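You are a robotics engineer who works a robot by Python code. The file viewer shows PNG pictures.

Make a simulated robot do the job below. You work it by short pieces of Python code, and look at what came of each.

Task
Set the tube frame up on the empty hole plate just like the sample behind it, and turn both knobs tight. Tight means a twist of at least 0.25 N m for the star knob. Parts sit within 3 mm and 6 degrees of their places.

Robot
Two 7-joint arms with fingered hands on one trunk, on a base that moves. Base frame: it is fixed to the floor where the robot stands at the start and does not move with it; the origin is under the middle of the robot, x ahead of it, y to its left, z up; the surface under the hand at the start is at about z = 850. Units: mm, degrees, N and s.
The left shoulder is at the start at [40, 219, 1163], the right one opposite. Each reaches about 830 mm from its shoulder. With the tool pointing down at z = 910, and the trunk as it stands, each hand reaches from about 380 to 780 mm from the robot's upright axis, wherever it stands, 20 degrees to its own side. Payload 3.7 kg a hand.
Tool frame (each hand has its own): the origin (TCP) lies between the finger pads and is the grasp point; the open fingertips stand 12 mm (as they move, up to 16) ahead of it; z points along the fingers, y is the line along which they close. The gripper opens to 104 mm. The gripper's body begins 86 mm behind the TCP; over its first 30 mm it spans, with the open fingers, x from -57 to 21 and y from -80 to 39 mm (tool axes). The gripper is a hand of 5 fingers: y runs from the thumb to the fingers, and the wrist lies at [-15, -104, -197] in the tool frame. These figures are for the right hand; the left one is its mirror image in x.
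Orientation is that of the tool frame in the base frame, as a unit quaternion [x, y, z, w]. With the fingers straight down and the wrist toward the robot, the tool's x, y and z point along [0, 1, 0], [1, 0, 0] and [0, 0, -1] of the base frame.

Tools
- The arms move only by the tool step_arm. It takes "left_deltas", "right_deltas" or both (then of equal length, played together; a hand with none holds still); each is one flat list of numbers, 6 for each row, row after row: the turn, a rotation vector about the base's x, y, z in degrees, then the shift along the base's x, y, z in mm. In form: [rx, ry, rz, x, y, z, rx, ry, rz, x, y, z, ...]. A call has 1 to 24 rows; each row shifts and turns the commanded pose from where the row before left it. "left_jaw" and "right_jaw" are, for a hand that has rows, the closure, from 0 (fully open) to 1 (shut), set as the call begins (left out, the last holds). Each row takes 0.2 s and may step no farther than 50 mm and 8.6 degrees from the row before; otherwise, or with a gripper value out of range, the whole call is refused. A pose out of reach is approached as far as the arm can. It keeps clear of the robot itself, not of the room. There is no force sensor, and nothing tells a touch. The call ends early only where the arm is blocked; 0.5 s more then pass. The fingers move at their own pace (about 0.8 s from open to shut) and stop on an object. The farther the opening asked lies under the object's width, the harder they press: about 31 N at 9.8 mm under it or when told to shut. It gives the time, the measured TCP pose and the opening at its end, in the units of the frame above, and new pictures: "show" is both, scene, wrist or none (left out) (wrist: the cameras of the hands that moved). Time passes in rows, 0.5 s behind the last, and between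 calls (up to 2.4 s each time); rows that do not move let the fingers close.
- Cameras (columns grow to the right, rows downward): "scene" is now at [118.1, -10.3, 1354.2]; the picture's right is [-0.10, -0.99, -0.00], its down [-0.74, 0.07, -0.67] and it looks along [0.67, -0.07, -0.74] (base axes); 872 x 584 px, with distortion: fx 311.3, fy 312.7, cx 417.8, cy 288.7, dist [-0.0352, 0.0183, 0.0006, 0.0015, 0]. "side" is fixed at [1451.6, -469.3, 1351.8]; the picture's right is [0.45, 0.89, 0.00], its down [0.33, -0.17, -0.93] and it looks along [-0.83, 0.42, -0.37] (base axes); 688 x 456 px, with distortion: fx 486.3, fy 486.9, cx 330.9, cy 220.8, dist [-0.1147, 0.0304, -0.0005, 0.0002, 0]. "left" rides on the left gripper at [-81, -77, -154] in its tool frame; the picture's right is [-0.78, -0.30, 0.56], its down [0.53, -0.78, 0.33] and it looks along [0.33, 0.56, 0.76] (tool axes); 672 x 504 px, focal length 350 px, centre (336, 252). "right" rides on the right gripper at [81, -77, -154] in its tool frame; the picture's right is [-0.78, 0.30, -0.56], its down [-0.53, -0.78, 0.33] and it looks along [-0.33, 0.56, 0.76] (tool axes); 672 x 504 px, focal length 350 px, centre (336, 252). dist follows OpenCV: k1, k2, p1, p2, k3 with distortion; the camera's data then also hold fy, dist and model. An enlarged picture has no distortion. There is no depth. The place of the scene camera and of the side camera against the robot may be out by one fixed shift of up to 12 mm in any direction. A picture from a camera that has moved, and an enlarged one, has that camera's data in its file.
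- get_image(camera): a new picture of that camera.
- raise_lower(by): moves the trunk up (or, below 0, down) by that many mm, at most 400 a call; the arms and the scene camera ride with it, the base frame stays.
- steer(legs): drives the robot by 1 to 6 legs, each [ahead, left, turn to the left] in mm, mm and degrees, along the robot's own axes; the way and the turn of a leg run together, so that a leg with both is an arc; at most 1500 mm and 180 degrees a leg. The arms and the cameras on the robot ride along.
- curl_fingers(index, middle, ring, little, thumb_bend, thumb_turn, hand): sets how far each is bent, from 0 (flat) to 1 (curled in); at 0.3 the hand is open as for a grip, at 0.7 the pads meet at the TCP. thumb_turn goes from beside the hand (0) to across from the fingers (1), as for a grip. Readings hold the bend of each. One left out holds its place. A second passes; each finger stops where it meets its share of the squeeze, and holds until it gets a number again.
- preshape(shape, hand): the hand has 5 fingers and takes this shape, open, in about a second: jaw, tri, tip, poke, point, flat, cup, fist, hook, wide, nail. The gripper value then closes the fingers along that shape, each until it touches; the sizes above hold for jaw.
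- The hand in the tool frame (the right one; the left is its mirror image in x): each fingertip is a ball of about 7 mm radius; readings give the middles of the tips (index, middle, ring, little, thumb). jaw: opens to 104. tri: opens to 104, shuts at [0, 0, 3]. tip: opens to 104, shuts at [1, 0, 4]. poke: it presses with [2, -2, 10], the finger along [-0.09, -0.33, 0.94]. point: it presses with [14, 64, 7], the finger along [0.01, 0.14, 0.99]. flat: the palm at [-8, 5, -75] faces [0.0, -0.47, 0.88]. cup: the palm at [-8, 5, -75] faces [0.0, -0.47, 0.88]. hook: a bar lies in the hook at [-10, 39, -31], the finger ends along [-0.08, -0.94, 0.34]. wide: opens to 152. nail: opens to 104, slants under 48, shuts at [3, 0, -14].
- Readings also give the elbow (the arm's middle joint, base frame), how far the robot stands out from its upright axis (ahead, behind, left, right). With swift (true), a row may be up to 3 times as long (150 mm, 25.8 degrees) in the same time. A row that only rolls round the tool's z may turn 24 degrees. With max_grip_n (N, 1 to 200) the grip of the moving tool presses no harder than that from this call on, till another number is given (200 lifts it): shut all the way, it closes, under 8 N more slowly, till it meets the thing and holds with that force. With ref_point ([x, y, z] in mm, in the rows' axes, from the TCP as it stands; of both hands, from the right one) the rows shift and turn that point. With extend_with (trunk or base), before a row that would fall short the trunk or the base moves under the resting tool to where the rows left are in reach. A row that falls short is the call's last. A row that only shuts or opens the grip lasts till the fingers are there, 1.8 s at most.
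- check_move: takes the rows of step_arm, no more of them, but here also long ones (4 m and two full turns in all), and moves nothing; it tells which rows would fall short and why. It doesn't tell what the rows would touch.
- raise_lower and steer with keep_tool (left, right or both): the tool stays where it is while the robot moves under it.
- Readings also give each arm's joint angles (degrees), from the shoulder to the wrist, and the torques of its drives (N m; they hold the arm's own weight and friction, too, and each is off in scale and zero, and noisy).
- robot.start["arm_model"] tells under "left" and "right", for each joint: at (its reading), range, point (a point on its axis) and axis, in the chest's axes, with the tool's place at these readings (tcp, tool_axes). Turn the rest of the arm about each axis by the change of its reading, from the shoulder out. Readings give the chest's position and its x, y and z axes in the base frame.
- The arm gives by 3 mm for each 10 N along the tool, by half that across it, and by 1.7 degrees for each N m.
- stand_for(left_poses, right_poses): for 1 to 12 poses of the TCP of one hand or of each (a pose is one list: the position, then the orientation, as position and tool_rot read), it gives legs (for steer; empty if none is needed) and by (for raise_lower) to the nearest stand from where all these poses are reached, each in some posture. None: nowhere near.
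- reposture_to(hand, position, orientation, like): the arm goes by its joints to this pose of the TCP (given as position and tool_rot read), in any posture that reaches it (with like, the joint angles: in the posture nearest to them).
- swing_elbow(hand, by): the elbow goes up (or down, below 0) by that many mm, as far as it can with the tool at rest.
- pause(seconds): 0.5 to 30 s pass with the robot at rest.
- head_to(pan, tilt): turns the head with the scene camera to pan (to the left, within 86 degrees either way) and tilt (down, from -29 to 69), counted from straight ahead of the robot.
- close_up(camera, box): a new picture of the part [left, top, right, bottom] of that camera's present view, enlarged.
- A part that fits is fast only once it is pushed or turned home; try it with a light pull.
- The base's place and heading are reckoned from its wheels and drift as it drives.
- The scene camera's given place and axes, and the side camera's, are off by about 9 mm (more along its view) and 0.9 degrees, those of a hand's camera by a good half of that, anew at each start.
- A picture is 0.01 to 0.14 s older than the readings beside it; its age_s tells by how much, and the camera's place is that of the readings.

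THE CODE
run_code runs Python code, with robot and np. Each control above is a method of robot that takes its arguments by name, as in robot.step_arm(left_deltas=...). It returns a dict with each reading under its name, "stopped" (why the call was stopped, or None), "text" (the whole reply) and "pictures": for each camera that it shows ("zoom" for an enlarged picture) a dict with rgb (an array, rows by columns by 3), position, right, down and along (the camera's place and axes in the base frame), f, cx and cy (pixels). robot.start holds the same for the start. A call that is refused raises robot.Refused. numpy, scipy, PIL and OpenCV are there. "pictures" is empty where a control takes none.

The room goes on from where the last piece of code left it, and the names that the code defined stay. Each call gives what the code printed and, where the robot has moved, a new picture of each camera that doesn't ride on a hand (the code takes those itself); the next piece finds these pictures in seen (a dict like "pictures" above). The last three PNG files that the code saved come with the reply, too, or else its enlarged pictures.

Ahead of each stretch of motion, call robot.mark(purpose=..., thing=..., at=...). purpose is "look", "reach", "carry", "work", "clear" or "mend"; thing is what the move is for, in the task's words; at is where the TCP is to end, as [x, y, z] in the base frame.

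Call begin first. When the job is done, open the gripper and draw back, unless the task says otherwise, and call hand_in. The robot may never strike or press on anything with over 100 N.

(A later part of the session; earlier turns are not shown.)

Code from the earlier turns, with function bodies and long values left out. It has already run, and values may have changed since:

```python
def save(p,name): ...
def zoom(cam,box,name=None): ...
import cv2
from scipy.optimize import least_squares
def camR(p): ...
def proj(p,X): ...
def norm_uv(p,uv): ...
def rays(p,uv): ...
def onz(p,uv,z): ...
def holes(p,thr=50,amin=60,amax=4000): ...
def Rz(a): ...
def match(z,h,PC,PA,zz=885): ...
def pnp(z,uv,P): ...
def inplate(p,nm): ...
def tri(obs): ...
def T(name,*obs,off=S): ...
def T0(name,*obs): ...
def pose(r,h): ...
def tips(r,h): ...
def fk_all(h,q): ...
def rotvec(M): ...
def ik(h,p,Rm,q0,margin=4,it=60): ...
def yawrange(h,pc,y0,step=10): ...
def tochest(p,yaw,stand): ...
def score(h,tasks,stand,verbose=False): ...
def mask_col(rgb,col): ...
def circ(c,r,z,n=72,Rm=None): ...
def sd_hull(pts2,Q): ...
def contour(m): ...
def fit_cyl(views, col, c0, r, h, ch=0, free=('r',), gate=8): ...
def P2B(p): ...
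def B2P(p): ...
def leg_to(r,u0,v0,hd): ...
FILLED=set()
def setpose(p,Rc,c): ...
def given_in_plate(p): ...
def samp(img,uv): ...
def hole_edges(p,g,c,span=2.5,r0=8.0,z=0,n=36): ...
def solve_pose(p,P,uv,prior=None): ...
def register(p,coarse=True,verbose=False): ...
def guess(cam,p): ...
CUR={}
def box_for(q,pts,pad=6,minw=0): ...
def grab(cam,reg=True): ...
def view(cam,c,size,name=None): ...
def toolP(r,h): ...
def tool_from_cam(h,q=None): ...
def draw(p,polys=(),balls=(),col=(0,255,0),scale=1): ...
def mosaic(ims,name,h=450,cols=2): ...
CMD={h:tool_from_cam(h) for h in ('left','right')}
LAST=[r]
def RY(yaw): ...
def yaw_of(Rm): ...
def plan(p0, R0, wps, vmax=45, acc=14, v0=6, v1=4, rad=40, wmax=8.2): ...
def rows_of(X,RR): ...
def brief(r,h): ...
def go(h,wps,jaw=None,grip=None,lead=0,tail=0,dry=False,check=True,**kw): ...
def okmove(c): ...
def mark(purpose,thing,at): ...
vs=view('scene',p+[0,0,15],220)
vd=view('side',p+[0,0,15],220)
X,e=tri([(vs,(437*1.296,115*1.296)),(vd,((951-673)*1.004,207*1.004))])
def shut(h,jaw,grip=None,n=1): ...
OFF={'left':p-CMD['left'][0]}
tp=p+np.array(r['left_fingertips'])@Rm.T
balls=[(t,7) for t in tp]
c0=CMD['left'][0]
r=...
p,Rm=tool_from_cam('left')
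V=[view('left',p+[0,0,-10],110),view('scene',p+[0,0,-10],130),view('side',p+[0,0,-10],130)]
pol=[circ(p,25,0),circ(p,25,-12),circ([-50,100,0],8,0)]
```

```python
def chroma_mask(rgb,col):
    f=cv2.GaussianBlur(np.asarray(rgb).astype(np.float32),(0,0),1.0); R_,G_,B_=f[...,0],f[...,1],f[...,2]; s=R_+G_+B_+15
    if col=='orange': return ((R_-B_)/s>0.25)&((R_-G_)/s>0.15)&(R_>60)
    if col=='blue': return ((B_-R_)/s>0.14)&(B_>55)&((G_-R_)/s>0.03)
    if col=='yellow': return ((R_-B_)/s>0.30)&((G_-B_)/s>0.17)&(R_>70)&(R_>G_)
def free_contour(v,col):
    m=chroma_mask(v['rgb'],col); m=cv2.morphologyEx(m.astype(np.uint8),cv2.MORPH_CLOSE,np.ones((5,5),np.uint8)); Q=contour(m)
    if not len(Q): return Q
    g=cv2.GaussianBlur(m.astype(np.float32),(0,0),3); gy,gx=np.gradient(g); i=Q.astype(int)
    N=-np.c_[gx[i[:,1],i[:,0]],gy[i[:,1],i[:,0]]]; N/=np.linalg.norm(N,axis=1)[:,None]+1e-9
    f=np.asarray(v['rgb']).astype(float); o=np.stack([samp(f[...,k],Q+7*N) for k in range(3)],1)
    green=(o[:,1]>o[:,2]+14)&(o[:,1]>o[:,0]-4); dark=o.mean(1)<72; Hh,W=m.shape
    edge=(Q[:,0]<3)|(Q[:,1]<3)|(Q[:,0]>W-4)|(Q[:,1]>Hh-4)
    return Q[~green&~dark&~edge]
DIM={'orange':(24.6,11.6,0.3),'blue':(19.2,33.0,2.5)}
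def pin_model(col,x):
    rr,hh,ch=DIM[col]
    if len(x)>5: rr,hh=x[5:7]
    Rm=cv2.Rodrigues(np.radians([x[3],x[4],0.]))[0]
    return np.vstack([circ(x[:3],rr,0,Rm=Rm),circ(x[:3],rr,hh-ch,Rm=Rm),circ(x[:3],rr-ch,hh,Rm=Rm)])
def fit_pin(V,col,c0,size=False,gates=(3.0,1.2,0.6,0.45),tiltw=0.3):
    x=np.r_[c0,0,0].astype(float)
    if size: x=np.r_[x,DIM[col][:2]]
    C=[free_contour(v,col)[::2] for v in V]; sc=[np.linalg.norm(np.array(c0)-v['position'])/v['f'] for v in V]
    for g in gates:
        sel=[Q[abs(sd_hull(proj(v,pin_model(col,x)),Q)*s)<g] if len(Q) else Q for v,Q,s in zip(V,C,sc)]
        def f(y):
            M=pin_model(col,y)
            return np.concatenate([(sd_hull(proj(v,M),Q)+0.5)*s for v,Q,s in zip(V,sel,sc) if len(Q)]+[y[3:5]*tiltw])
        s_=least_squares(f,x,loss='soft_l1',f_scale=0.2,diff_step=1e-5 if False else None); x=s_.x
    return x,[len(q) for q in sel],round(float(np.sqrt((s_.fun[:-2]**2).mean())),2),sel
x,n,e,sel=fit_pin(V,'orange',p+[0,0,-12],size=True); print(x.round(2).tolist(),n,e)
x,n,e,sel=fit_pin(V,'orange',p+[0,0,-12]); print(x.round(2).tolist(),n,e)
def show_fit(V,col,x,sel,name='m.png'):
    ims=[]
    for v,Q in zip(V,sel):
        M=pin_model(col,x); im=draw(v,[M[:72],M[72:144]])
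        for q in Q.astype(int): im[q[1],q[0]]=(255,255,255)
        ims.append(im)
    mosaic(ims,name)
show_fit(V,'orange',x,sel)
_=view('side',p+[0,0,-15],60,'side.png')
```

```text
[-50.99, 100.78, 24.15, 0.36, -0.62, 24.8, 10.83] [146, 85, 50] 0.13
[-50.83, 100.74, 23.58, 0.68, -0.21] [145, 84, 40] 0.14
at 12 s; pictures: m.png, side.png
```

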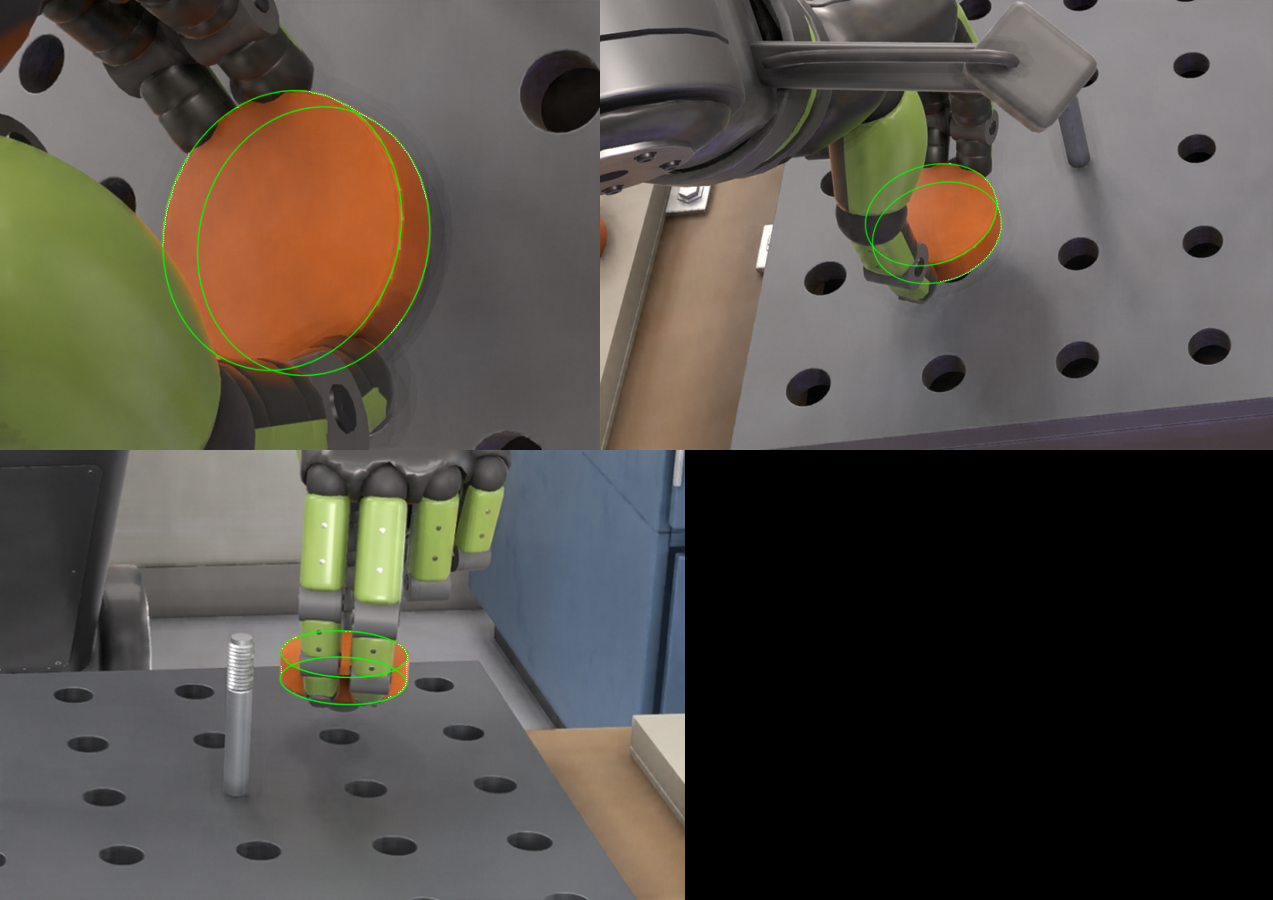

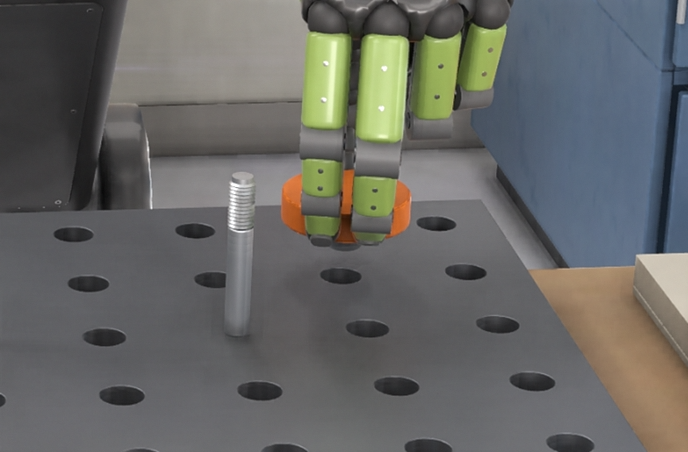

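```python
def insert(h,x,hole,extra=0.7,free=15,vin=6):
    c=CMD[h][0]; tl=np.radians([x[4],-x[3]])      # lean of the pin's axis
    d=np.r_[np.array(hole)-(x[:2]-tl*8),0]
    return go(h,[(c+d+[0,0,-max(x[2]-free,2)],None,9),(c+d+[0,0,-x[2]-extra],None,vin)],rad=3,v0=5,v1=3)
def measure_pin(col,c0,h='left',cams=('left','scene','side'),show=True):
    for cam in cams: grab(cam)
    V=[view(cam,np.array(c0)+[0,0,DIM[col][1]/2],110 if cam in('left','right') else 130) for cam in cams if CUR[cam].get('rms',0)<1]
    x,n,e,sel=fit_pin(V,col,c0); print('  pin',x.round(2).tolist(),n,e,[(CUR[c].get('n'),CUR[c].get('rms')) for c in cams])
    if show: show_fit(V,col,x,sel)
    return x,n,e
r=insert('left',x,(-50,100))
x,n,e=measure_pin('orange',[-50,100,0]); p,Rm=tool_from_cam('left'); print(p,p-CMD['left'][0],r['left_joint torques'])
```

```text
t=13.4 left read [-47.3  99.2  12.1] yaw -10.0 tilt [0. 0.] cmd [-48.1  99.6   9.5] gap 39.6 q [71, 44, -80, 121, 43, -79, 67] stopped: None
  pin [-49.78, 99.87, 0.04, 0.43, 2.46] [60, 35, 40] 0.15 [(16, 0.06), (32, 0.05), (None, None)]
[-48.8  98.8  12.5] [-0.8 -0.8  2.9] [13.39, 0.63, 6.37, 1.19, -0.69, 0.44, 0.06]
at 13 s; pictures: scene, side, m.png
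```

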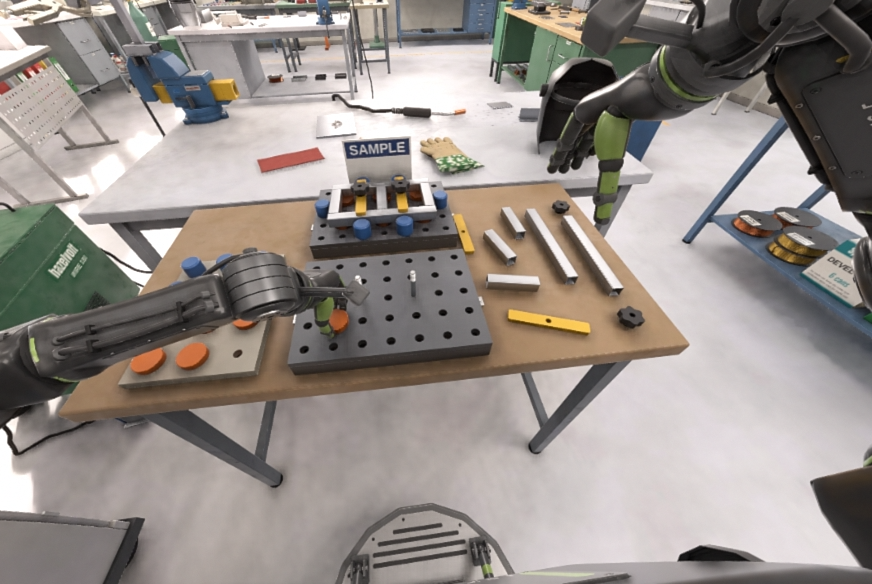

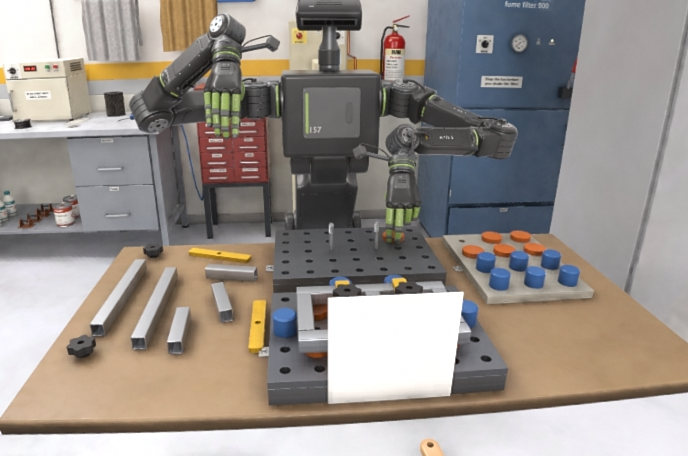

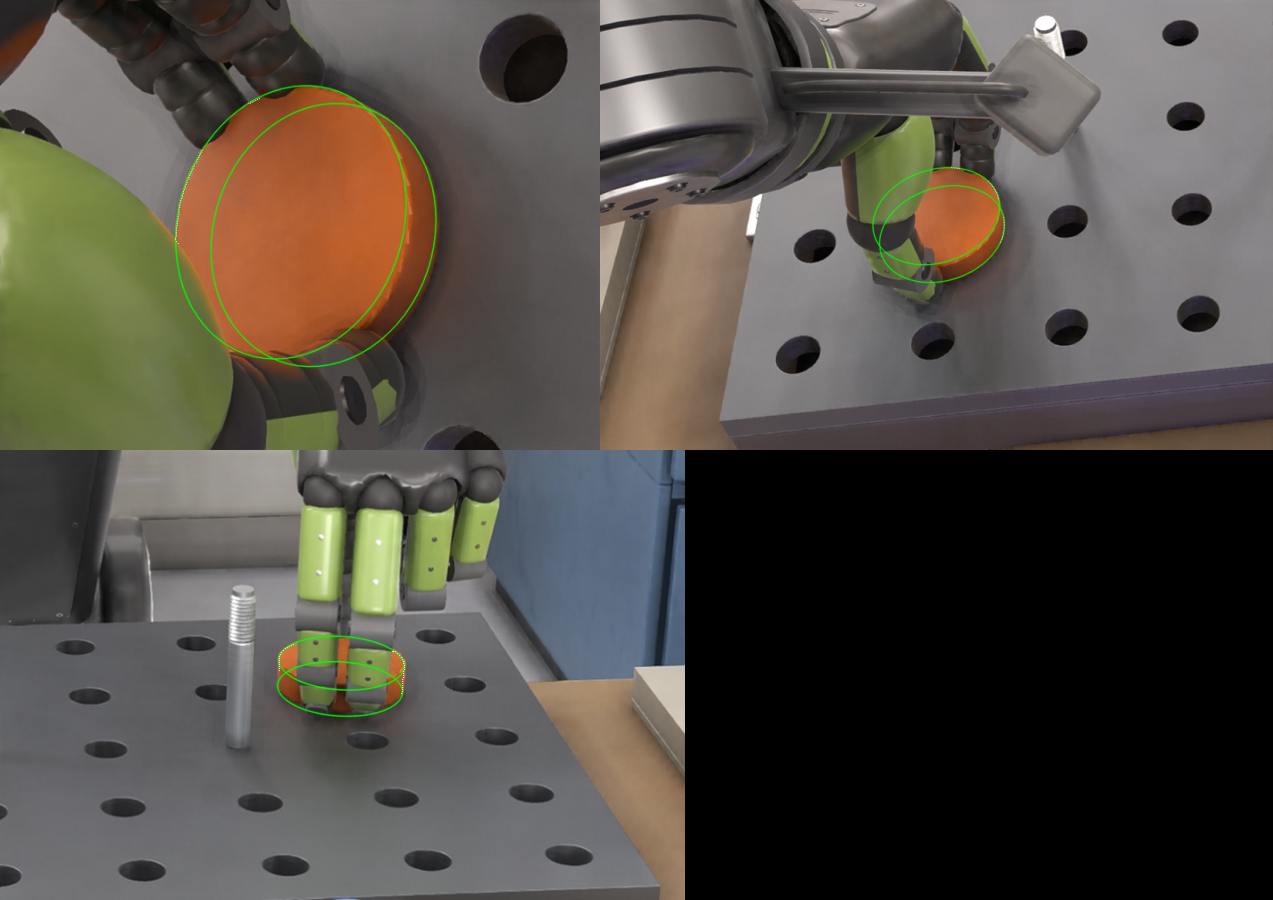

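```python
def hand_spheres(h,w):
    S_=[]
    def chain(pts):
        for a,b in zip(pts[:-1],pts[1:]):
            for f in np.linspace(0,1,4): S_.append(np.array(a)*(1-f)+np.array(b)*f)
    pip=44.4+(w-41)*0.4
    for x in (-9,9): chain([(x,w+0.5,4.5,7.8),(x*1.1,0.6*w+0.4*pip+3.5,-13,9),(x*1.15,pip,-35.5,9.5),(x*1.2,30,-78,10)])
    chain([(0,-w-1,3.5,8),(0,-0.7*w-19,-17,10),(0,-0.3*w-37,-50,11),(0,-42,-80,17)])
    chain([(30,25,-78,9),(31,24.5,-33,9),(28,0,-38,8)]); chain([(47,22,-78,9),(47,20,-43,9),(40,0,-46,8)])
    chain([(-5,10,-95,22),(40,10,-95,22)]); chain([(15,0,-100,35),(15,-104,-197,45)]); S_.append((-81,-77,-160,28))
    S_=np.array(S_,float)
    if h=='right': S_[:,0]*=-1
    return S_
OBS={}
def add_cyl(k,c,r,z0,z1): OBS[k]=('c',np.array(c,float),r,z0,z1)
def add_box(k,c,half,yaw=0): OBS[k]=('b',np.array(c,float),np.array(half,float),yaw)
def sdist(o,X):
    if o[0]=='c':
        d=np.c_[np.linalg.norm(X[:,:2]-o[1],axis=1)-o[2],abs(X[:,2]-(o[3]+o[4])/2)-(o[4]-o[3])/2]
    else: d=abs((X-o[1])@Rz(o[3]))-o[2]
    return np.linalg.norm(np.maximum(d,0),axis=1)+np.minimum(d.max(1),0)
add_cyl('studL',(0,50),5,0,63.3); add_cyl('studR',(0,-50),5,0,63.3)
add_box('plate',(0,0,-21),(125,175,21)); add_box('splate',(305,0,-21),(125,175,21)); add_box('sframe',(305,0,18),(120,170,19)); add_box('sknobs',(305,0,50),(76,76,22)); add_box('sign',(432,0,60),(4,90,110))
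add_box('tray',(35,355,-33),(151,114,9)); add_box('table',(150,0,-62),(300,555,20))
for u in (-79,-3):
    for v in (279,355,431): add_cyl(('t',u,v),(u,v),24.7,-24,-12)
for u in (73,149):
    for v in (279,355,431): add_cyl(('t',u,v),(u,v),19.5,-24,9.5)
def clearance(h,p0,R0,wps,w,held=None,skip=(),top=4,**kw):
    X,RR=plan(p0,R0,wps,**{**kw,'vmax':6,'wmax':2,'acc':50}); S_=hand_spheres(h,w)
    if held is not None: S_=np.vstack([S_,held])
    Rm=RR.as_matrix(); W=(X[:,None]+np.einsum('nij,kj->nki',Rm,S_[:,:3])); out=[]
    for k,o in OBS.items():
        if k in skip: continue
        d=sdist(o,W.reshape(-1,3)).reshape(len(X),-1)-S_[:,3]; i,j=np.unravel_index(d.argmin(),d.shape); out.append((round(float(d.min()),1),k,X[i].round().tolist()))
    out.sort(key=lambda t:t[0]); return out[:top]
def held_pin(col):
    rr,z1=(24.7,12) if col=='orange' else (19.5,21); a=np.linspace(0,6.28,12,endpoint=False)
    return np.vstack([np.c_[(rr-5)*np.cos(a),(rr-5)*np.sin(a),np.full(12,z1-5),np.full(12,5)],[[0,0,z1+4,7.5]]])
del OBS[('t',-79,279)]; add_cyl(('p',-50,100),(-50,100),24.7,0,12); FILLED.add((-50,100))
def fetch_wps(src,yaw,zg,zup,zin=None):
    c=CMD['left'][0]; g=np.array([src[0]+1.6,src[1]-0.2,zg]); zin=zin or zup
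    wp=[([c[0],c[1],zup],None,30)]
    if zup>zin+20: wp.append(([c[0]*0.5+g[0]*0.5,max(170,0),zup-8],RY((yaw+yaw_of(CMD['left'][1]))/2)))
    return wp+[([g[0],g[1],zin],RY(yaw)),(g,None,20)]
def carry_wps(p0,dst,yaw,zhov,zup,zlift):
    d=np.array([dst[0]+2.0,dst[1]-0.2]); wp=[([p0[0],p0[1],zlift],None,22)]
    if zup>zlift+20: wp.append(([p0[0]*0.5+d[0]*0.5,170,zup-6],RY((yaw-35)/2)))
    return wp+[([d[0],d[1],zup],RY(yaw)),([d[0],d[1],zhov],None,25)]
wp=fetch_wps((-3,279),-40,-12.8,52); print(clearance('left',*CMD['left'],wp,42,rad=30,top=6))
for dst,yaw,zup in (((50,100),-20,54),((50,0),0,104),((50,-100),-5,104),((-50,0),0,104),((-50,-100),-20,104),((-50,-100),0,104)):
    g=[-1.4,279,-12]; print(dst,yaw,clearance('left',g,RY(-40),carry_wps(g,dst,yaw,12,zup,54),42,held=held_pin('orange'),skip=[('t',-3,279),'tray','plate'],rad=30,top=3))
```

```text
[(-2.8, 'plate', [-48.0, 100.0, 10.0]), (-1.1, 'tray', [-1.0, 279.0, -13.0]), (8.3, ('p', -50, 100), [-48.0, 100.0, 10.0]), (9.0, ('t', -3, 279), [-1.0, 279.0, -13.0]), (10.8, ('t', 73, 279), [-1.0, 279.0, -13.0]), (16.9, 'table', [-1.0, 279.0, -13.0])]
(50, 100) -20 [(6.5, 'table', [-1.0, 279.0, -12.0]), (10.7, ('t', 73, 279), [-1.0, 279.0, -12.0]), (24.2, ('t', -3, 355), [-1.0, 279.0, -12.0])]
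(50, 0) 0 [(6.5, 'table', [-1.0, 279.0, -12.0]), (10.7, ('t', 73, 279), [-1.0, 279.0, -12.0]), (24.2, ('t', -3, 355), [-1.0, 279.0, -12.0])]
(50, -100) -5 [(6.5, 'table', [-1.0, 279.0, -12.0]), (10.7, ('t', 73, 279), [-1.0, 279.0, -12.0]), (24.2, ('t', -3, 355), [-1.0, 279.0, -12.0])]
(-50, 0) 0 [(6.5, 'table', [-1.0, 279.0, -12.0]), (10.7, ('t', 73, 279), [-1.0, 279.0, -12.0]), (13.8, 'studL', [-48.0, -0.0, 12.0])]
(-50, -100) -20 [(4.4, 'studR', [-48.0, -100.0, 18.0]), (6.5, 'table', [-1.0, 279.0, -12.0]), (10.7, ('t', 73, 279), [-1.0, 279.0, -12.0])]
(-50, -100) 0 [(6.5, 'table', [-1.0, 279.0, -12.0]), (10.7, ('t', 73, 279), [-1.0, 279.0, -12.0]), (13.8, 'studR', [-48.0, -100.0, 12.0])]
at 13 s; pictures: none, as the robot has not moved
```

```python
NAME={'orange':'orange rest pad','blue':'blue stop'}
def pin_fetch(col,src,yaw,zup,zin):
    zg={'orange':-12.8,'blue':-1.5}[col]; jaw={'orange':0.34,'blue':0.44}[col]
    wp=fetch_wps(src,yaw,zg,zup,zin)
    cl=clearance('left',*CMD['left'],wp,42 if col=='orange' else 37,rad=30,skip=['plate','tray','table'],top=2); print('  clearance',cl); assert cl[0][0]>3
    mark('reach',NAME[col],(src[0],src[1],zg))
    r=go('left',wp,jaw=jaw,lead=1,rad=30,v0=4)
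    p,_=toolP(r,'left'); assert np.linalg.norm(p-CMD['left'][0])<5
    r=shut('left',1.0,grip=20); lo,hi={'orange':(36,47),'blue':(26,38)}[col]; assert lo<r['left_finger_gap']<hi
    OBS.pop(('t',*src))
def pin_carry(col,dst,yaw,zup,zlift):
    ht={'orange':12.3,'blue':23.5}[col]; zh=ht+(20 if col=='orange' else 24)-2.3
    wp=carry_wps(CMD['left'][0],dst,yaw,zh,zup,zlift)
    cl=clearance('left',*CMD['left'],wp,30 if col=='orange' else 25,held=held_pin(col),rad=30,skip=['tray','table'],top=2); print('  clearance',cl); assert cl[0][0]>3
    mark('carry',NAME[col],(dst[0],dst[1],ht))
    r=go('left',wp,rad=30,v0=4)
    grab('left'); p,Rm=tool_from_cam('left'); print('  tool',p)
    return measure_pin(col,[dst[0],dst[1],p[2]-ht])
def pin_seat(col,dst,x):
    r=insert('left',x,dst)
    x,n,e=measure_pin(col,[dst[0],dst[1],0]); p,Rm=tool_from_cam('left'); print('  tool-cmd',p-CMD['left'][0])
    ok=abs(x[2])<1.5 and np.hypot(x[0]-dst[0],x[1]-dst[1])<1.5 and (p-CMD['left'][0])[2]<4.5
    if ok: add_cyl(('p',*dst),dst,DIM[col][0]+0.2,0,DIM[col][1]); FILLED.add(tuple(dst))
    assert ok
def pin_cycle(col,src,ys,dst,yd,zup1,zin,zup2,zlift):
    pin_fetch(col,src,ys,zup1,zin); x,n,e=pin_carry(col,dst,yd,zup2,zlift)
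    assert e<0.25 and sum(n)>120 and np.hypot(x[0]-dst[0],x[1]-dst[1])<3.5 and abs(x[3:5]).max()<3.5
    pin_seat(col,dst,x)
pin_cycle('orange',(-3,279),-40,(50,100),-20,52,52,54,54)
```

```text
clearance [(8.3, ('p', -50, 100), [-48.0, 100.0, 10.0]), (9.0, ('t', -3, 279), [-1.0, 279.0, -13.0])]
t=17.1 left read [  0.2 277.5 -11.9] yaw -40.1 tilt [-0.1  0.2] cmd [ -1.4 278.8 -12.8] gap 70.3 q [68, 65, -76, 96, 88, -49, -13] stopped: None
t=18.6 left read [ -1.6 279.1 -12.3] yaw -39.9 tilt [-0.2  0.3] cmd [ -1.4 278.8 -12.8] gap 42.6 q [68, 65, -76, 96, 88, -49, -13] stopped: None
  tips [[-8.9, 27.7, 3.2], [8.7, 26.9, 4.9], [25.0, -6.6, -58.1], [35.9, -8.6, -63.5], [0.1, -31.1, 2.7]]
  clearance [(6.5, 'plate', [52.0, 100.0, 30.0]), (11.1, ('t', 73, 279), [-1.0, 279.0, -13.0])]
t=21.0 left read [51.3 97.8 32.8] yaw -20.1 tilt [-0.2 -0. ] cmd [52.  99.8 30. ] gap 38.9 q [77, 37, -78, 97, 56, -66, 42] stopped: None
  tool [50.5 97.6 32.5]
  pin [48.89, 97.51, 20.1, -0.82, 0.88] [145, 46, 61] 0.15 [(13, 0.1), (31, 0.04), (None, None)]
t=22.1 left read [ 53.1 101.3  12.3] yaw -20.2 tilt [ 0.1 -0.1] cmd [ 53.2 102.4   9.2] gap 38.9 q [74, 38, -80, 96, 54, -62, 42] stopped: None
  pin [49.99, 100.49, 0.25, -0.38, 0.21] [82, 5, 62] 0.16 [(13, 0.07), (32, 0.04), (None, None)]
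  tool-cmd [-1.3 -1.9  3.3]
at 22 s; pictures: scene, side, m.png
```

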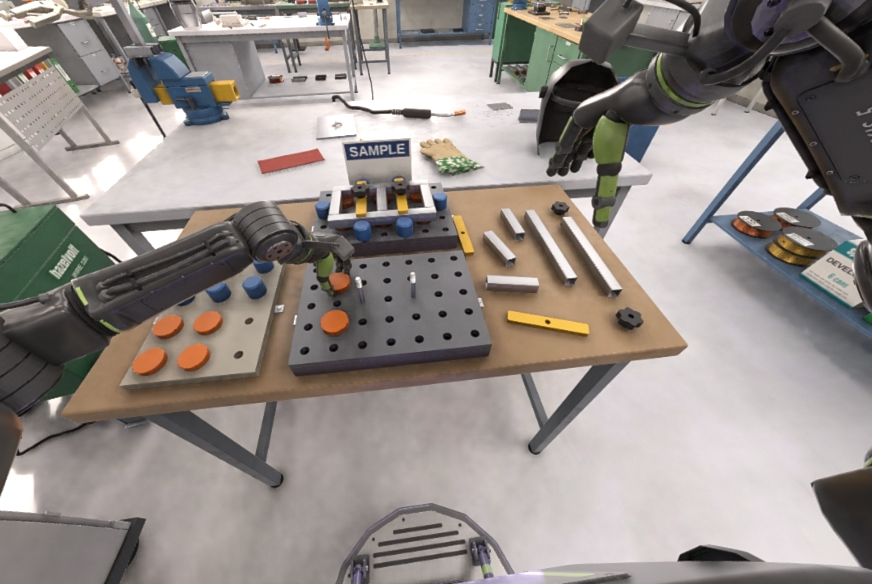

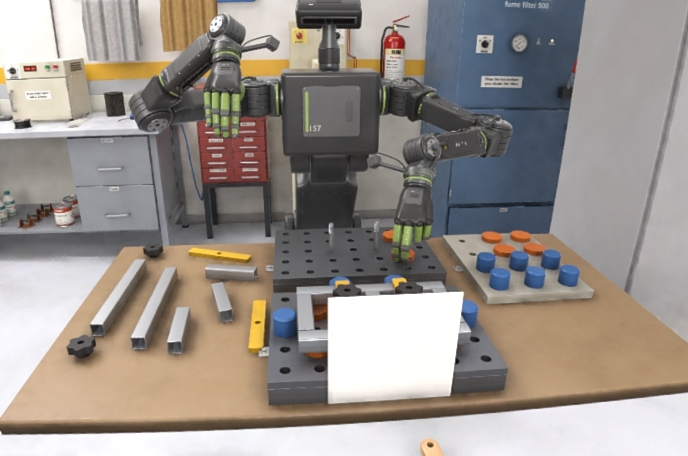

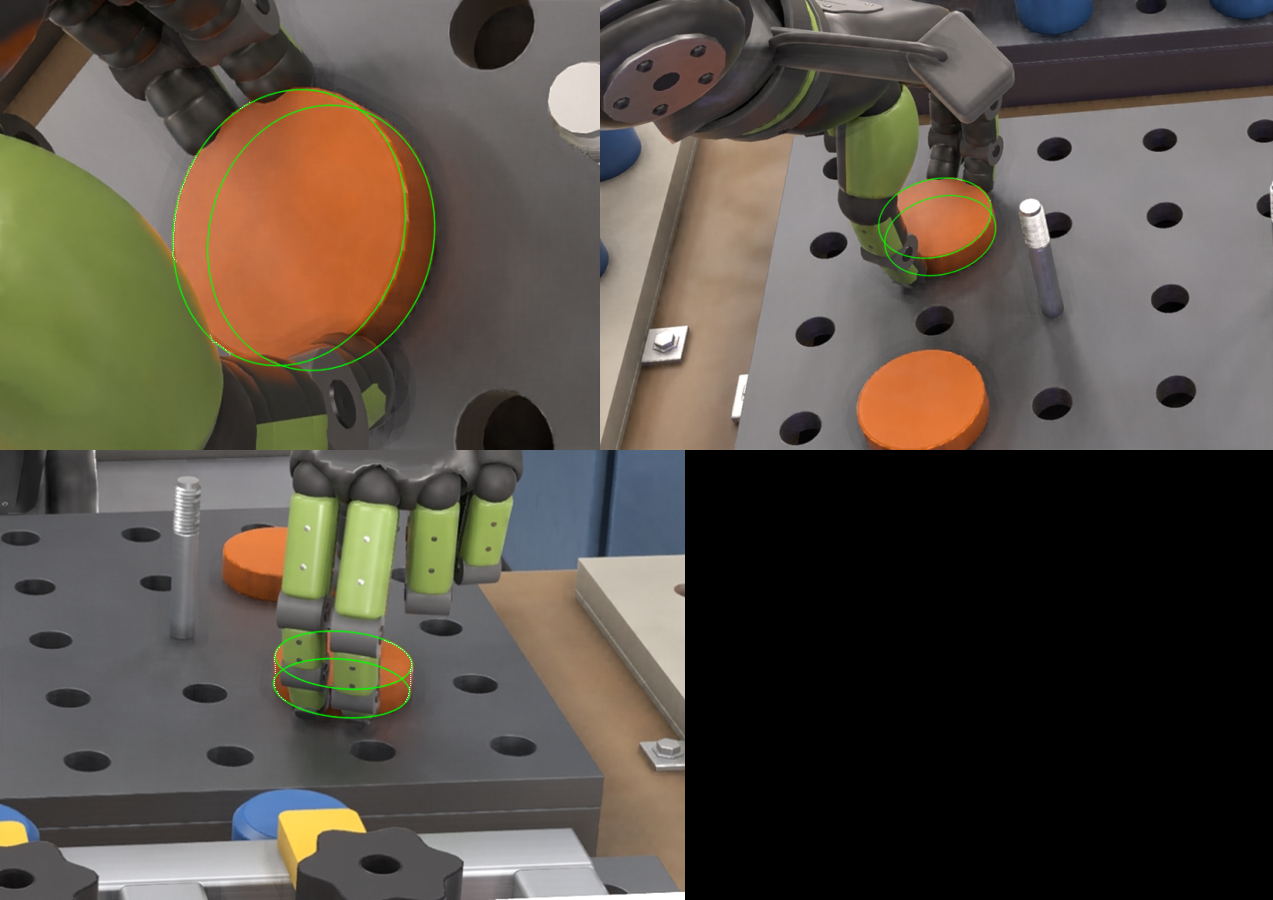

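```python
def carry_wps(p0,dst,yaw,zhov,zup,zlift):
    d=np.array([dst[0]+2.2,dst[1]+0.8]); wp=[([p0[0],p0[1],zlift],None,22)]
    if zup>zlift+20: wp.append(([p0[0]*0.5+d[0]*0.5,170,zup-6],RY((yaw-35)/2)))
    return wp+[([d[0],d[1],zup],RY(yaw)),([d[0],d[1],zhov],None,25)]
pin_cycle('orange',(-79,355),-35,(50,0),-5,52,45,104,50)
pin_cycle('orange',(-3,355),-40,(50,-100),-8,98,50,104,50)
```

```text
clearance [(4.7, ('t', -3, 355), [-77.0, 355.0, -13.0]), (8.1, ('p', 50, 100), [53.0, 102.0, 9.0])]
t=26.0 left read [-78.1 355.8 -10.1] yaw -34.7 tilt [-0.3 -0.1] cmd [-77.4 354.8 -12.8] gap 68.4 q [62, 84, -75, 106, 94, -42, -18] stopped: None
t=27.9 left read [-78.4 355.4 -10.2] yaw -34.7 tilt [-0.2  0. ] cmd [-77.4 354.8 -12.8] gap 39.2 q [62, 84, -75, 106, 94, -42, -18] stopped: None
  tips [[-8.7, 26.6, 3.8], [10.6, 27.1, 4.1], [25.1, -6.9, -62.0], [35.8, -7.3, -66.8], [-0.7, -30.7, 3.1]]
  clearance [(6.5, 'plate', [52.0, 1.0, 30.0]), (9.8, ('t', -3, 355), [-77.0, 355.0, -13.0])]
t=32.1 left read [52.1  1.7 30. ] yaw -4.9 tilt [-0.1  0.2] cmd [52.2  0.8 30. ] gap 38.4 q [79, 19, -82, 91, 46, -78, 67] stopped: None
  tool [50.6  1.1 31.1]
  pin [49.05, 1.62, 18.29, -0.52, 0.38] [140, 105, 66] 0.13 [(15, 0.1), (28, 0.04), (None, None)]
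t=33.2 left read [52.2 -0.5 13.7] yaw -4.9 tilt [-0.1  0.2] cmd [53.2 -0.7 11. ] gap 38.7 q [78, 19, -84, 89, 45, -76, 68] stopped: None
  pin [50.2, -0.37, 0.27, -0.19, 0.44] [65, 85, 56] 0.15 [(11, 0.07), (28, 0.04), (None, None)]
  tool-cmd [-1.3  0.2  2.2]
  clearance [(6.9, ('p', 50, 0), [53.0, -1.0, 11.0]), (9.0, ('t', -3, 355), [-1.0, 355.0, -13.0])]
t=38.4 left read [ -0.8 356.2 -12.5] yaw -39.8 tilt [-0.  -0.2] cmd [ -1.4 354.8 -12.8] gap 68.6 q [64, 70, -71, 87, 100, -50, -31] stopped: None
t=39.9 left read [ -0.8 356.  -12.9] yaw -39.8 tilt [-0.2 -0.1] cmd [ -1.4 354.8 -12.8] gap 42.7 q [64, 70, -71, 87, 100, -50, -31] stopped: None
  tips [[-8.6, 27.7, 4.3], [8.7, 27.8, 3.8], [25.1, -7.0, -58.3], [36.3, -7.5, -63.9], [0.1, -30.1, 3.3]]
  clearance [(6.5, 'plate', [52.0, -99.0, 30.0]), (11.1, ('t', 73, 355), [-1.0, 355.0, -13.0])]
t=44.6 left read [ 53.9 -99.   31.2] yaw -7.9 tilt [-0.3  0. ] cmd [ 52.2 -99.2  30. ] gap 38.3 q [81, 3, -85, 76, 46, -77, 68] stopped: None
  tool [ 52.3 -99.1  31.9]
  pin [50.59, -99.14, 20.13, -0.08, 1.11] [192, 97, 70] 0.15 [(9, 0.1), (25, 0.04), (None, None)]
t=45.9 left read [ 52.3 -99.8  11.3] yaw -7.9 tilt [-0.3  0. ] cmd [  51.8 -100.     9.2] gap 38.0 q [79, 3, -86, 76, 44, -75, 68] stopped: None
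  pin [49.41, -99.68, 0.54, -0.28, 0.0] [71, 93, 50] 0.14 [(7, 0.07), (23, 0.04), (None, None)]
  tool-cmd [-0.5  0.2  3. ]
at 46 s; pictures: scene, side, m.png
```

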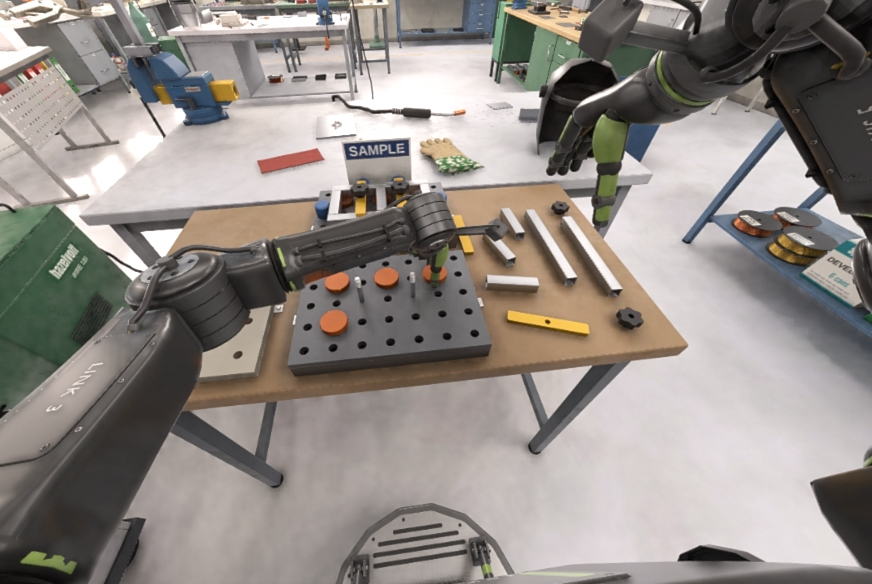

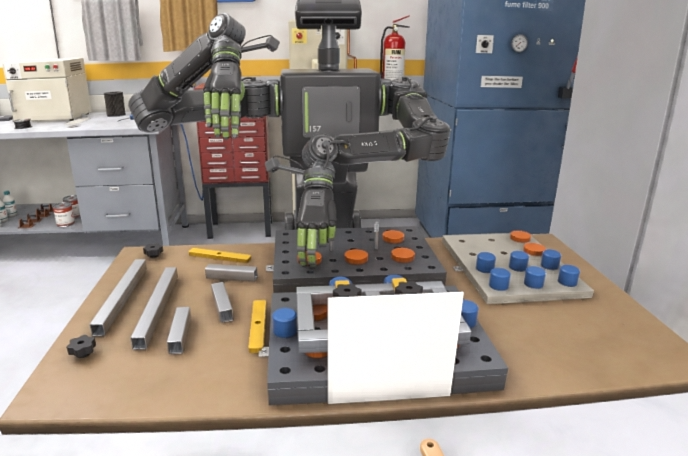

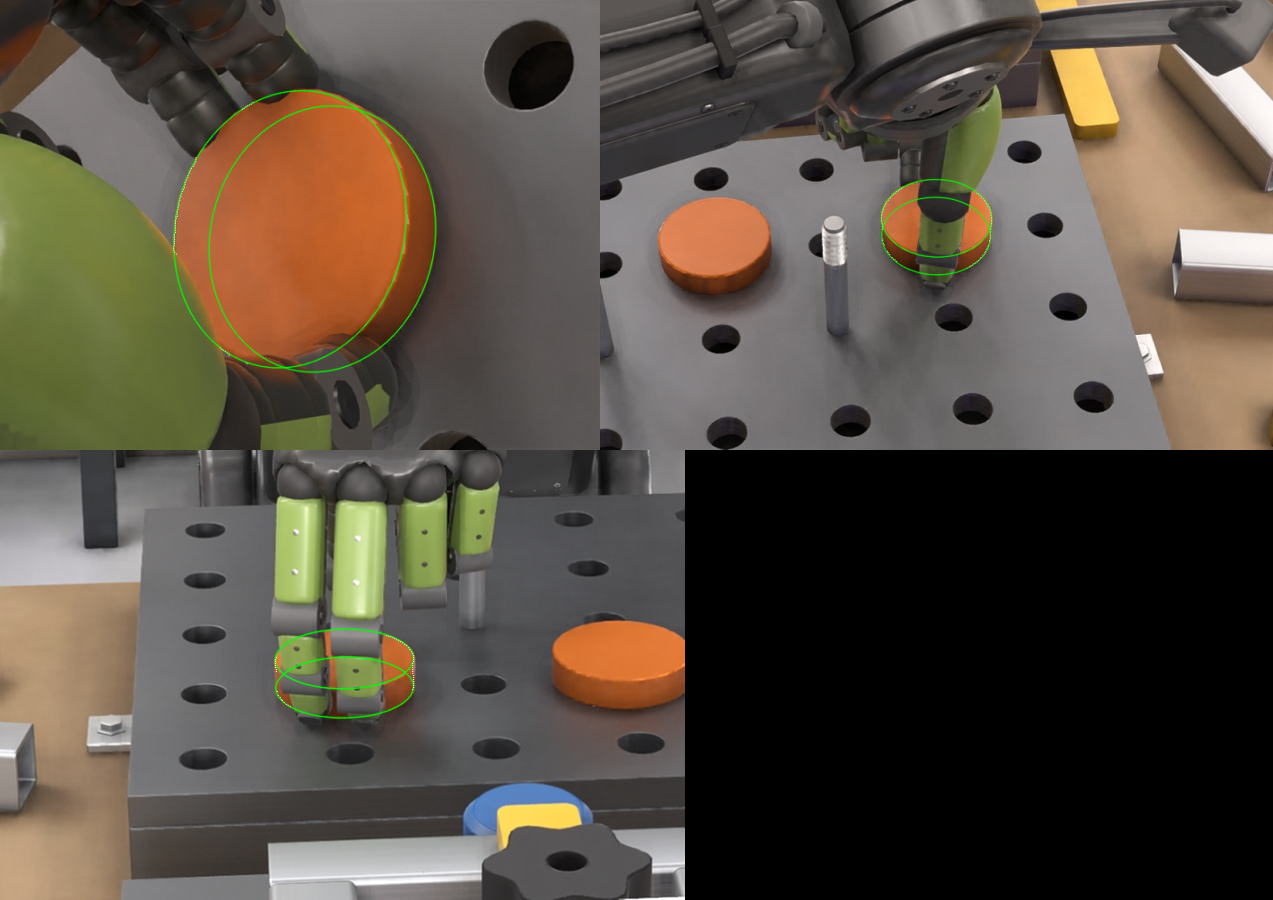

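```python
pin_cycle('orange',(-79,431),-35,(-50,0),0,98,42,100,50)
pin_cycle('orange',(-3,431),-35,(-50,-100),-2,96,50,98,50)
```

```text
clearance [(4.7, ('t', -3, 431), [-77.0, 431.0, -13.0]), (8.4, ('p', 50, -100), [52.0, -100.0, 9.0])]
t=51.9 left read [-77.8 431.4 -11. ] yaw -34.7 tilt [-0.3 -0.1] cmd [-77.4 430.8 -12.8] gap 70.2 q [62, 87, -75, 94, 110, -46, -39] stopped: None
t=54.3 left read [-77.6 431.3 -10.9] yaw -34.7 tilt [-0.3 -0.2] cmd [-77.4 430.8 -12.8] gap 38.8 q [62, 87, -75, 94, 110, -45, -39] stopped: None
  tips [[-9.0, 27.3, 4.0], [9.1, 26.8, 3.6], [24.9, -6.4, -64.0], [35.8, -6.6, -69.4], [0.2, -30.1, 3.4]]
  clearance [(6.5, 'plate', [-48.0, 1.0, 30.0]), (9.8, ('t', -3, 431), [-77.0, 431.0, -13.0])]
t=58.7 left read [-47.4   2.9  32.7] yaw -0.0 tilt [-0.3 -0.2] cmd [-47.8   0.8  30. ] gap 37.5 q [78, 23, -85, 113, 43, -93, 86] stopped: None
  tool [-48.7   2.   33.2]
  pin [-50.15, 2.09, 19.76, -0.56, 0.87] [191, 128, 35] 0.13 [(17, 0.09), (23, 0.05), (None, None)]
t=59.9 left read [-46.9   0.3  13.4] yaw -0.0 tilt [ 0.1 -0.3] cmd [-47.5  -1.2   9.5] gap 37.4 q [76, 22, -87, 112, 40, -91, 87] stopped: None
  pin [-49.64, -0.05, 0.09, -0.41, -0.04] [68, 80, 52] 0.15 [(16, 0.11), (24, 0.05), (None, None)]
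  tool-cmd [-0.7  0.9  4. ]
  clearance [(7.3, ('t', 73, 431), [-1.0, 431.0, -13.0]), (7.7, ('p', -50, 0), [-48.0, -1.0, 10.0])]
t=65.3 left read [ -1.7 432.2 -11.9] yaw -35.1 tilt [-0.3  0. ] cmd [ -1.4 430.8 -12.8] gap 71.0 q [64, 72, -71, 77, 107, -52, -41] stopped: None
t=68.0 left read [ -1.8 431.3 -10.9] yaw -35.1 tilt [-0.4 -0.2] cmd [ -1.4 430.8 -12.8] gap 39.5 q [64, 72, -71, 77, 107, -52, -41] stopped: None
  tips [[-8.5, 27.2, 4.4], [8.4, 27.0, 4.3], [24.8, -6.4, -64.1], [35.8, -5.7, -69.1], [1.1, -29.5, 2.8]]
  clearance [(6.5, 'plate', [-48.0, -99.0, 30.0]), (11.1, ('t', 73, 431), [-1.0, 431.0, -13.0])]
t=72.7 left read [ -47.3 -100.3   33.5] yaw -1.7 tilt [ 0.3 -0. ] cmd [-47.8 -99.2  30. ] gap 38.5 q [80, 5, -87, 98, 43, -93, 89] stopped: None
  tool [ -47.9 -100.5   34.3]
  pin [-49.04, -100.71, 21.24, -0.2, 0.48] [169, 121, 41] 0.13 [(10, 0.09), (19, 0.05), (None, None)]
t=73.9 left read [ -47.5 -100.    13. ] yaw -1.7 tilt [ 0.3 -0.1] cmd [-48.7 -98.5   8.1] gap 38.4 q [78, 5, -89, 98, 41, -91, 90] stopped: None
  pin [-50.53, -99.68, 0.27, -0.02, 0.24] [113, 81, 37] 0.16 [(12, 0.06), (18, 0.04), (None, None)]
  tool-cmd [-0.7 -0.6  5. ]
Traceback (most recent call last):
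  File "code29", line 3, in <module>
    pin_cycle('orange',(-3,431),-35,(-50,-100),-2,96,50,98,50)
    ~~~~~~~~~^^^^^^^^^^^^^^^^^^^^^^^^^^^^^^^^^^^^^^^^^^^^^^^^^
  File "code27", line 29, in pin_cycle
    pin_seat(col,dst,x)
    ~~~~~~~~^^^^^^^^^^^
  File "code27", line 25, in pin_seat
    assert ok
           ^^
AssertionError
at 74 s; pictures: scene, side, m.png
```

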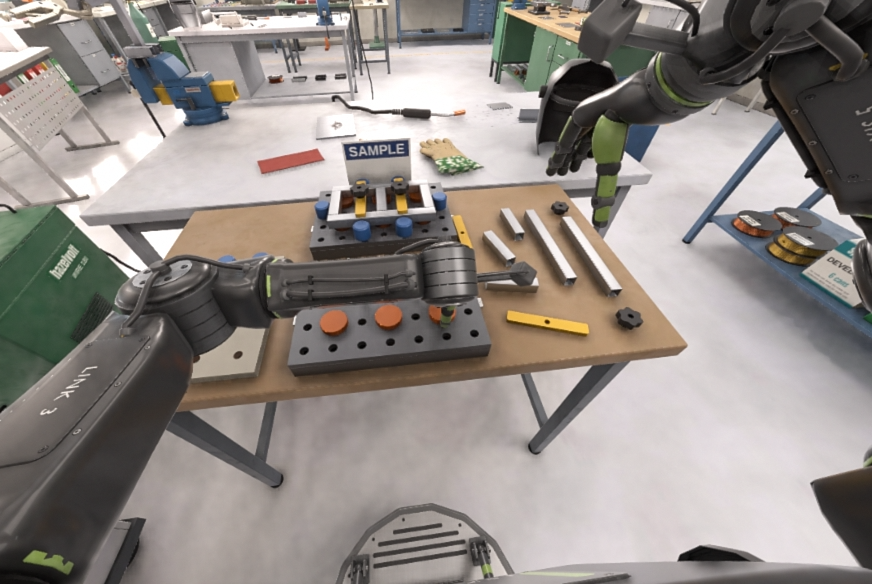

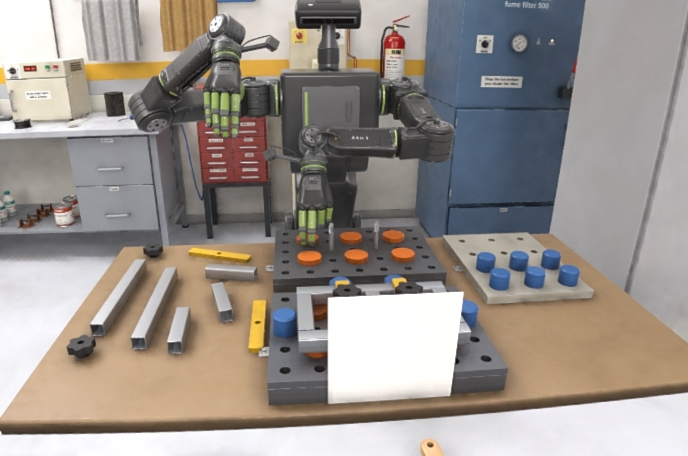

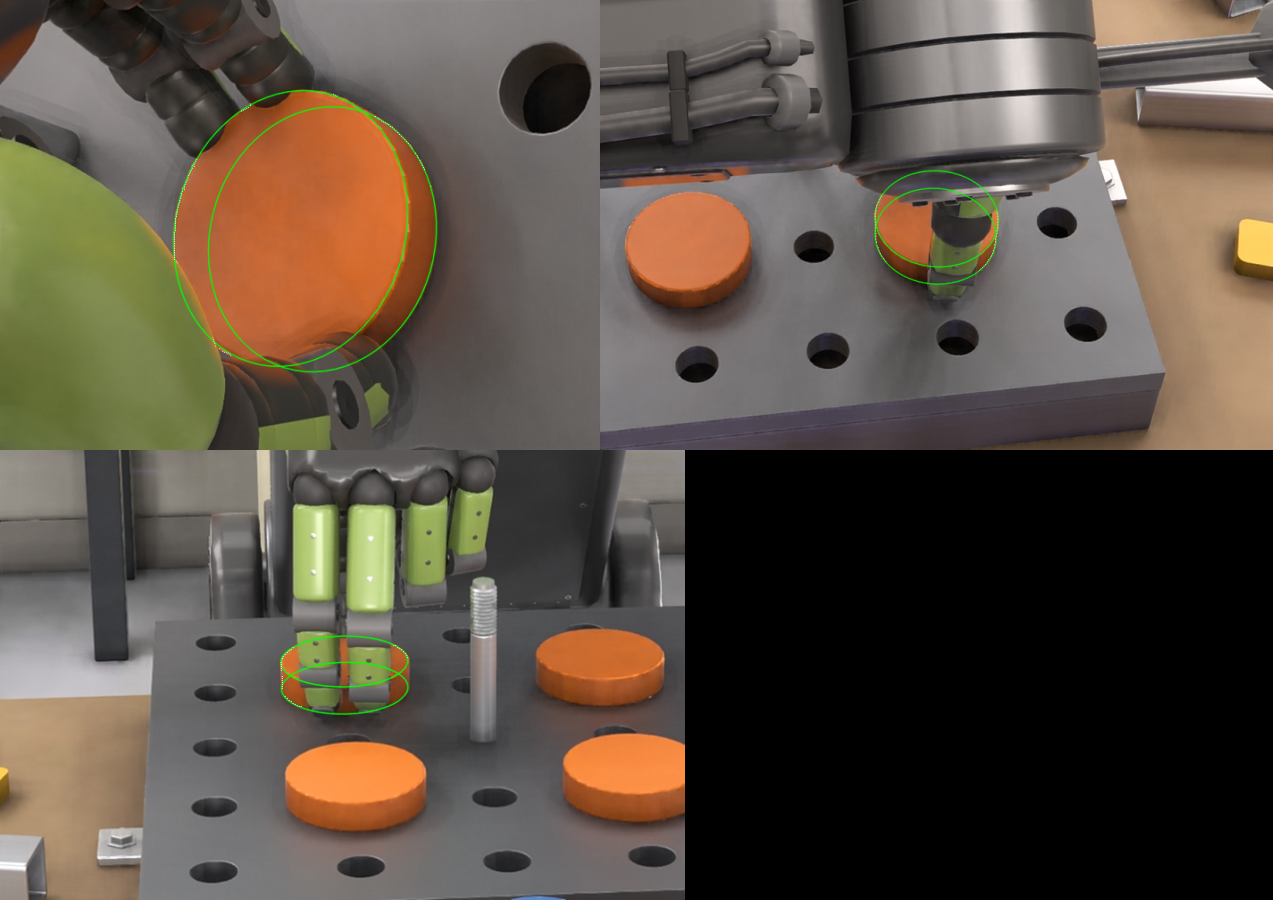

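```python
add_cyl(('p',-50,-100),(-50,-100),24.8,0,11.6); FILLED.add((-50,-100))
def held_pin(col):
    rr,z1=(24.7,12) if col=='orange' else (19.5,23); a=np.linspace(0,6.28,12,endpoint=False)
    return np.vstack([np.c_[(rr-5)*np.cos(a),(rr-5)*np.sin(a),np.full(12,z1-5),np.full(12,5)],[[0,0,z1+(4 if col=='orange' else 9),7.5]]])
def pin_seat(col,dst,x):
    r=insert('left',x,dst,free=15 if col=='orange' else 19)
    x,n,e=measure_pin(col,[dst[0],dst[1],0]); p,Rm=tool_from_cam('left'); print('  tool-cmd',p-CMD['left'][0])
    ok=abs(x[2])<1.5 and np.hypot(x[0]-dst[0],x[1]-dst[1])<1.5 and sum(n)>80
    if ok: add_cyl(('p',*dst),dst,DIM[col][0]+0.2,0,DIM[col][1]); FILLED.add(tuple(dst))
    assert ok
wp=fetch_wps((149,279),-20,-1.5,96,56); print(clearance('left',*CMD['left'],wp,37,rad=30,skip=['plate','tray','table'],top=4))
pin_fetch('blue',(149,279),-20,96,56)
x,n,e=pin_carry('blue',(100,-50),-8,62,62)
_=view('side',[100,-50,30],100,'side.png')
```

```text
[(4.0, ('p', -50, -100), [-49.0, -98.0, 8.0]), (8.9, ('t', 149, 279), [151.0, 279.0, 10.0]), (9.9, ('t', 73, 279), [151.0, 279.0, -2.0]), (12.5, 'studR', [-49.0, -98.0, 8.0])]
  clearance [(4.0, ('p', -50, -100), [-49.0, -98.0, 8.0]), (8.9, ('t', 149, 279), [151.0, 279.0, 10.0])]
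t=79.2 left read [149.  279.4   2.2] yaw -20.0 tilt [-0.2 -0. ] cmd [150.6 278.8  -1.5] gap 59.2 q [74, 41, -74, 60, 79, -52, -3] stopped: None
t=80.7 left read [149.1 279.    1.7] yaw -20.0 tilt [-0.2 -0. ] cmd [150.6 278.8  -1.5] gap 33.0 q [74, 41, -74, 60, 79, -52, -3] stopped: None
  tips [[-9.2, 22.3, 3.5], [9.1, 23.6, 2.6], [25.4, -6.6, -57.1], [35.6, -7.9, -64.6], [0.6, -24.2, 3.6]]
  clearance [(5.7, 'plate', [102.0, -49.0, 45.0]), (16.2, ('t', 73, 279), [151.0, 279.0, -2.0])]
t=83.8 left read [102.4 -50.7  46.6] yaw -8.3 tilt [-0.1  0.2] cmd [102.2 -49.2  45.2] gap 29.3 q [83, 7, -83, 70, 51, -72, 58] stopped: None
  tool [101.1 -51.3  47.2]
  pin [99.75, -50.21, 21.74, -0.37, 0.3] [156, 26, 67] 0.13 [(11, 0.12), (29, 0.04), (None, None)]
at 84 s; pictures: scene, side, m.png, side.png
```

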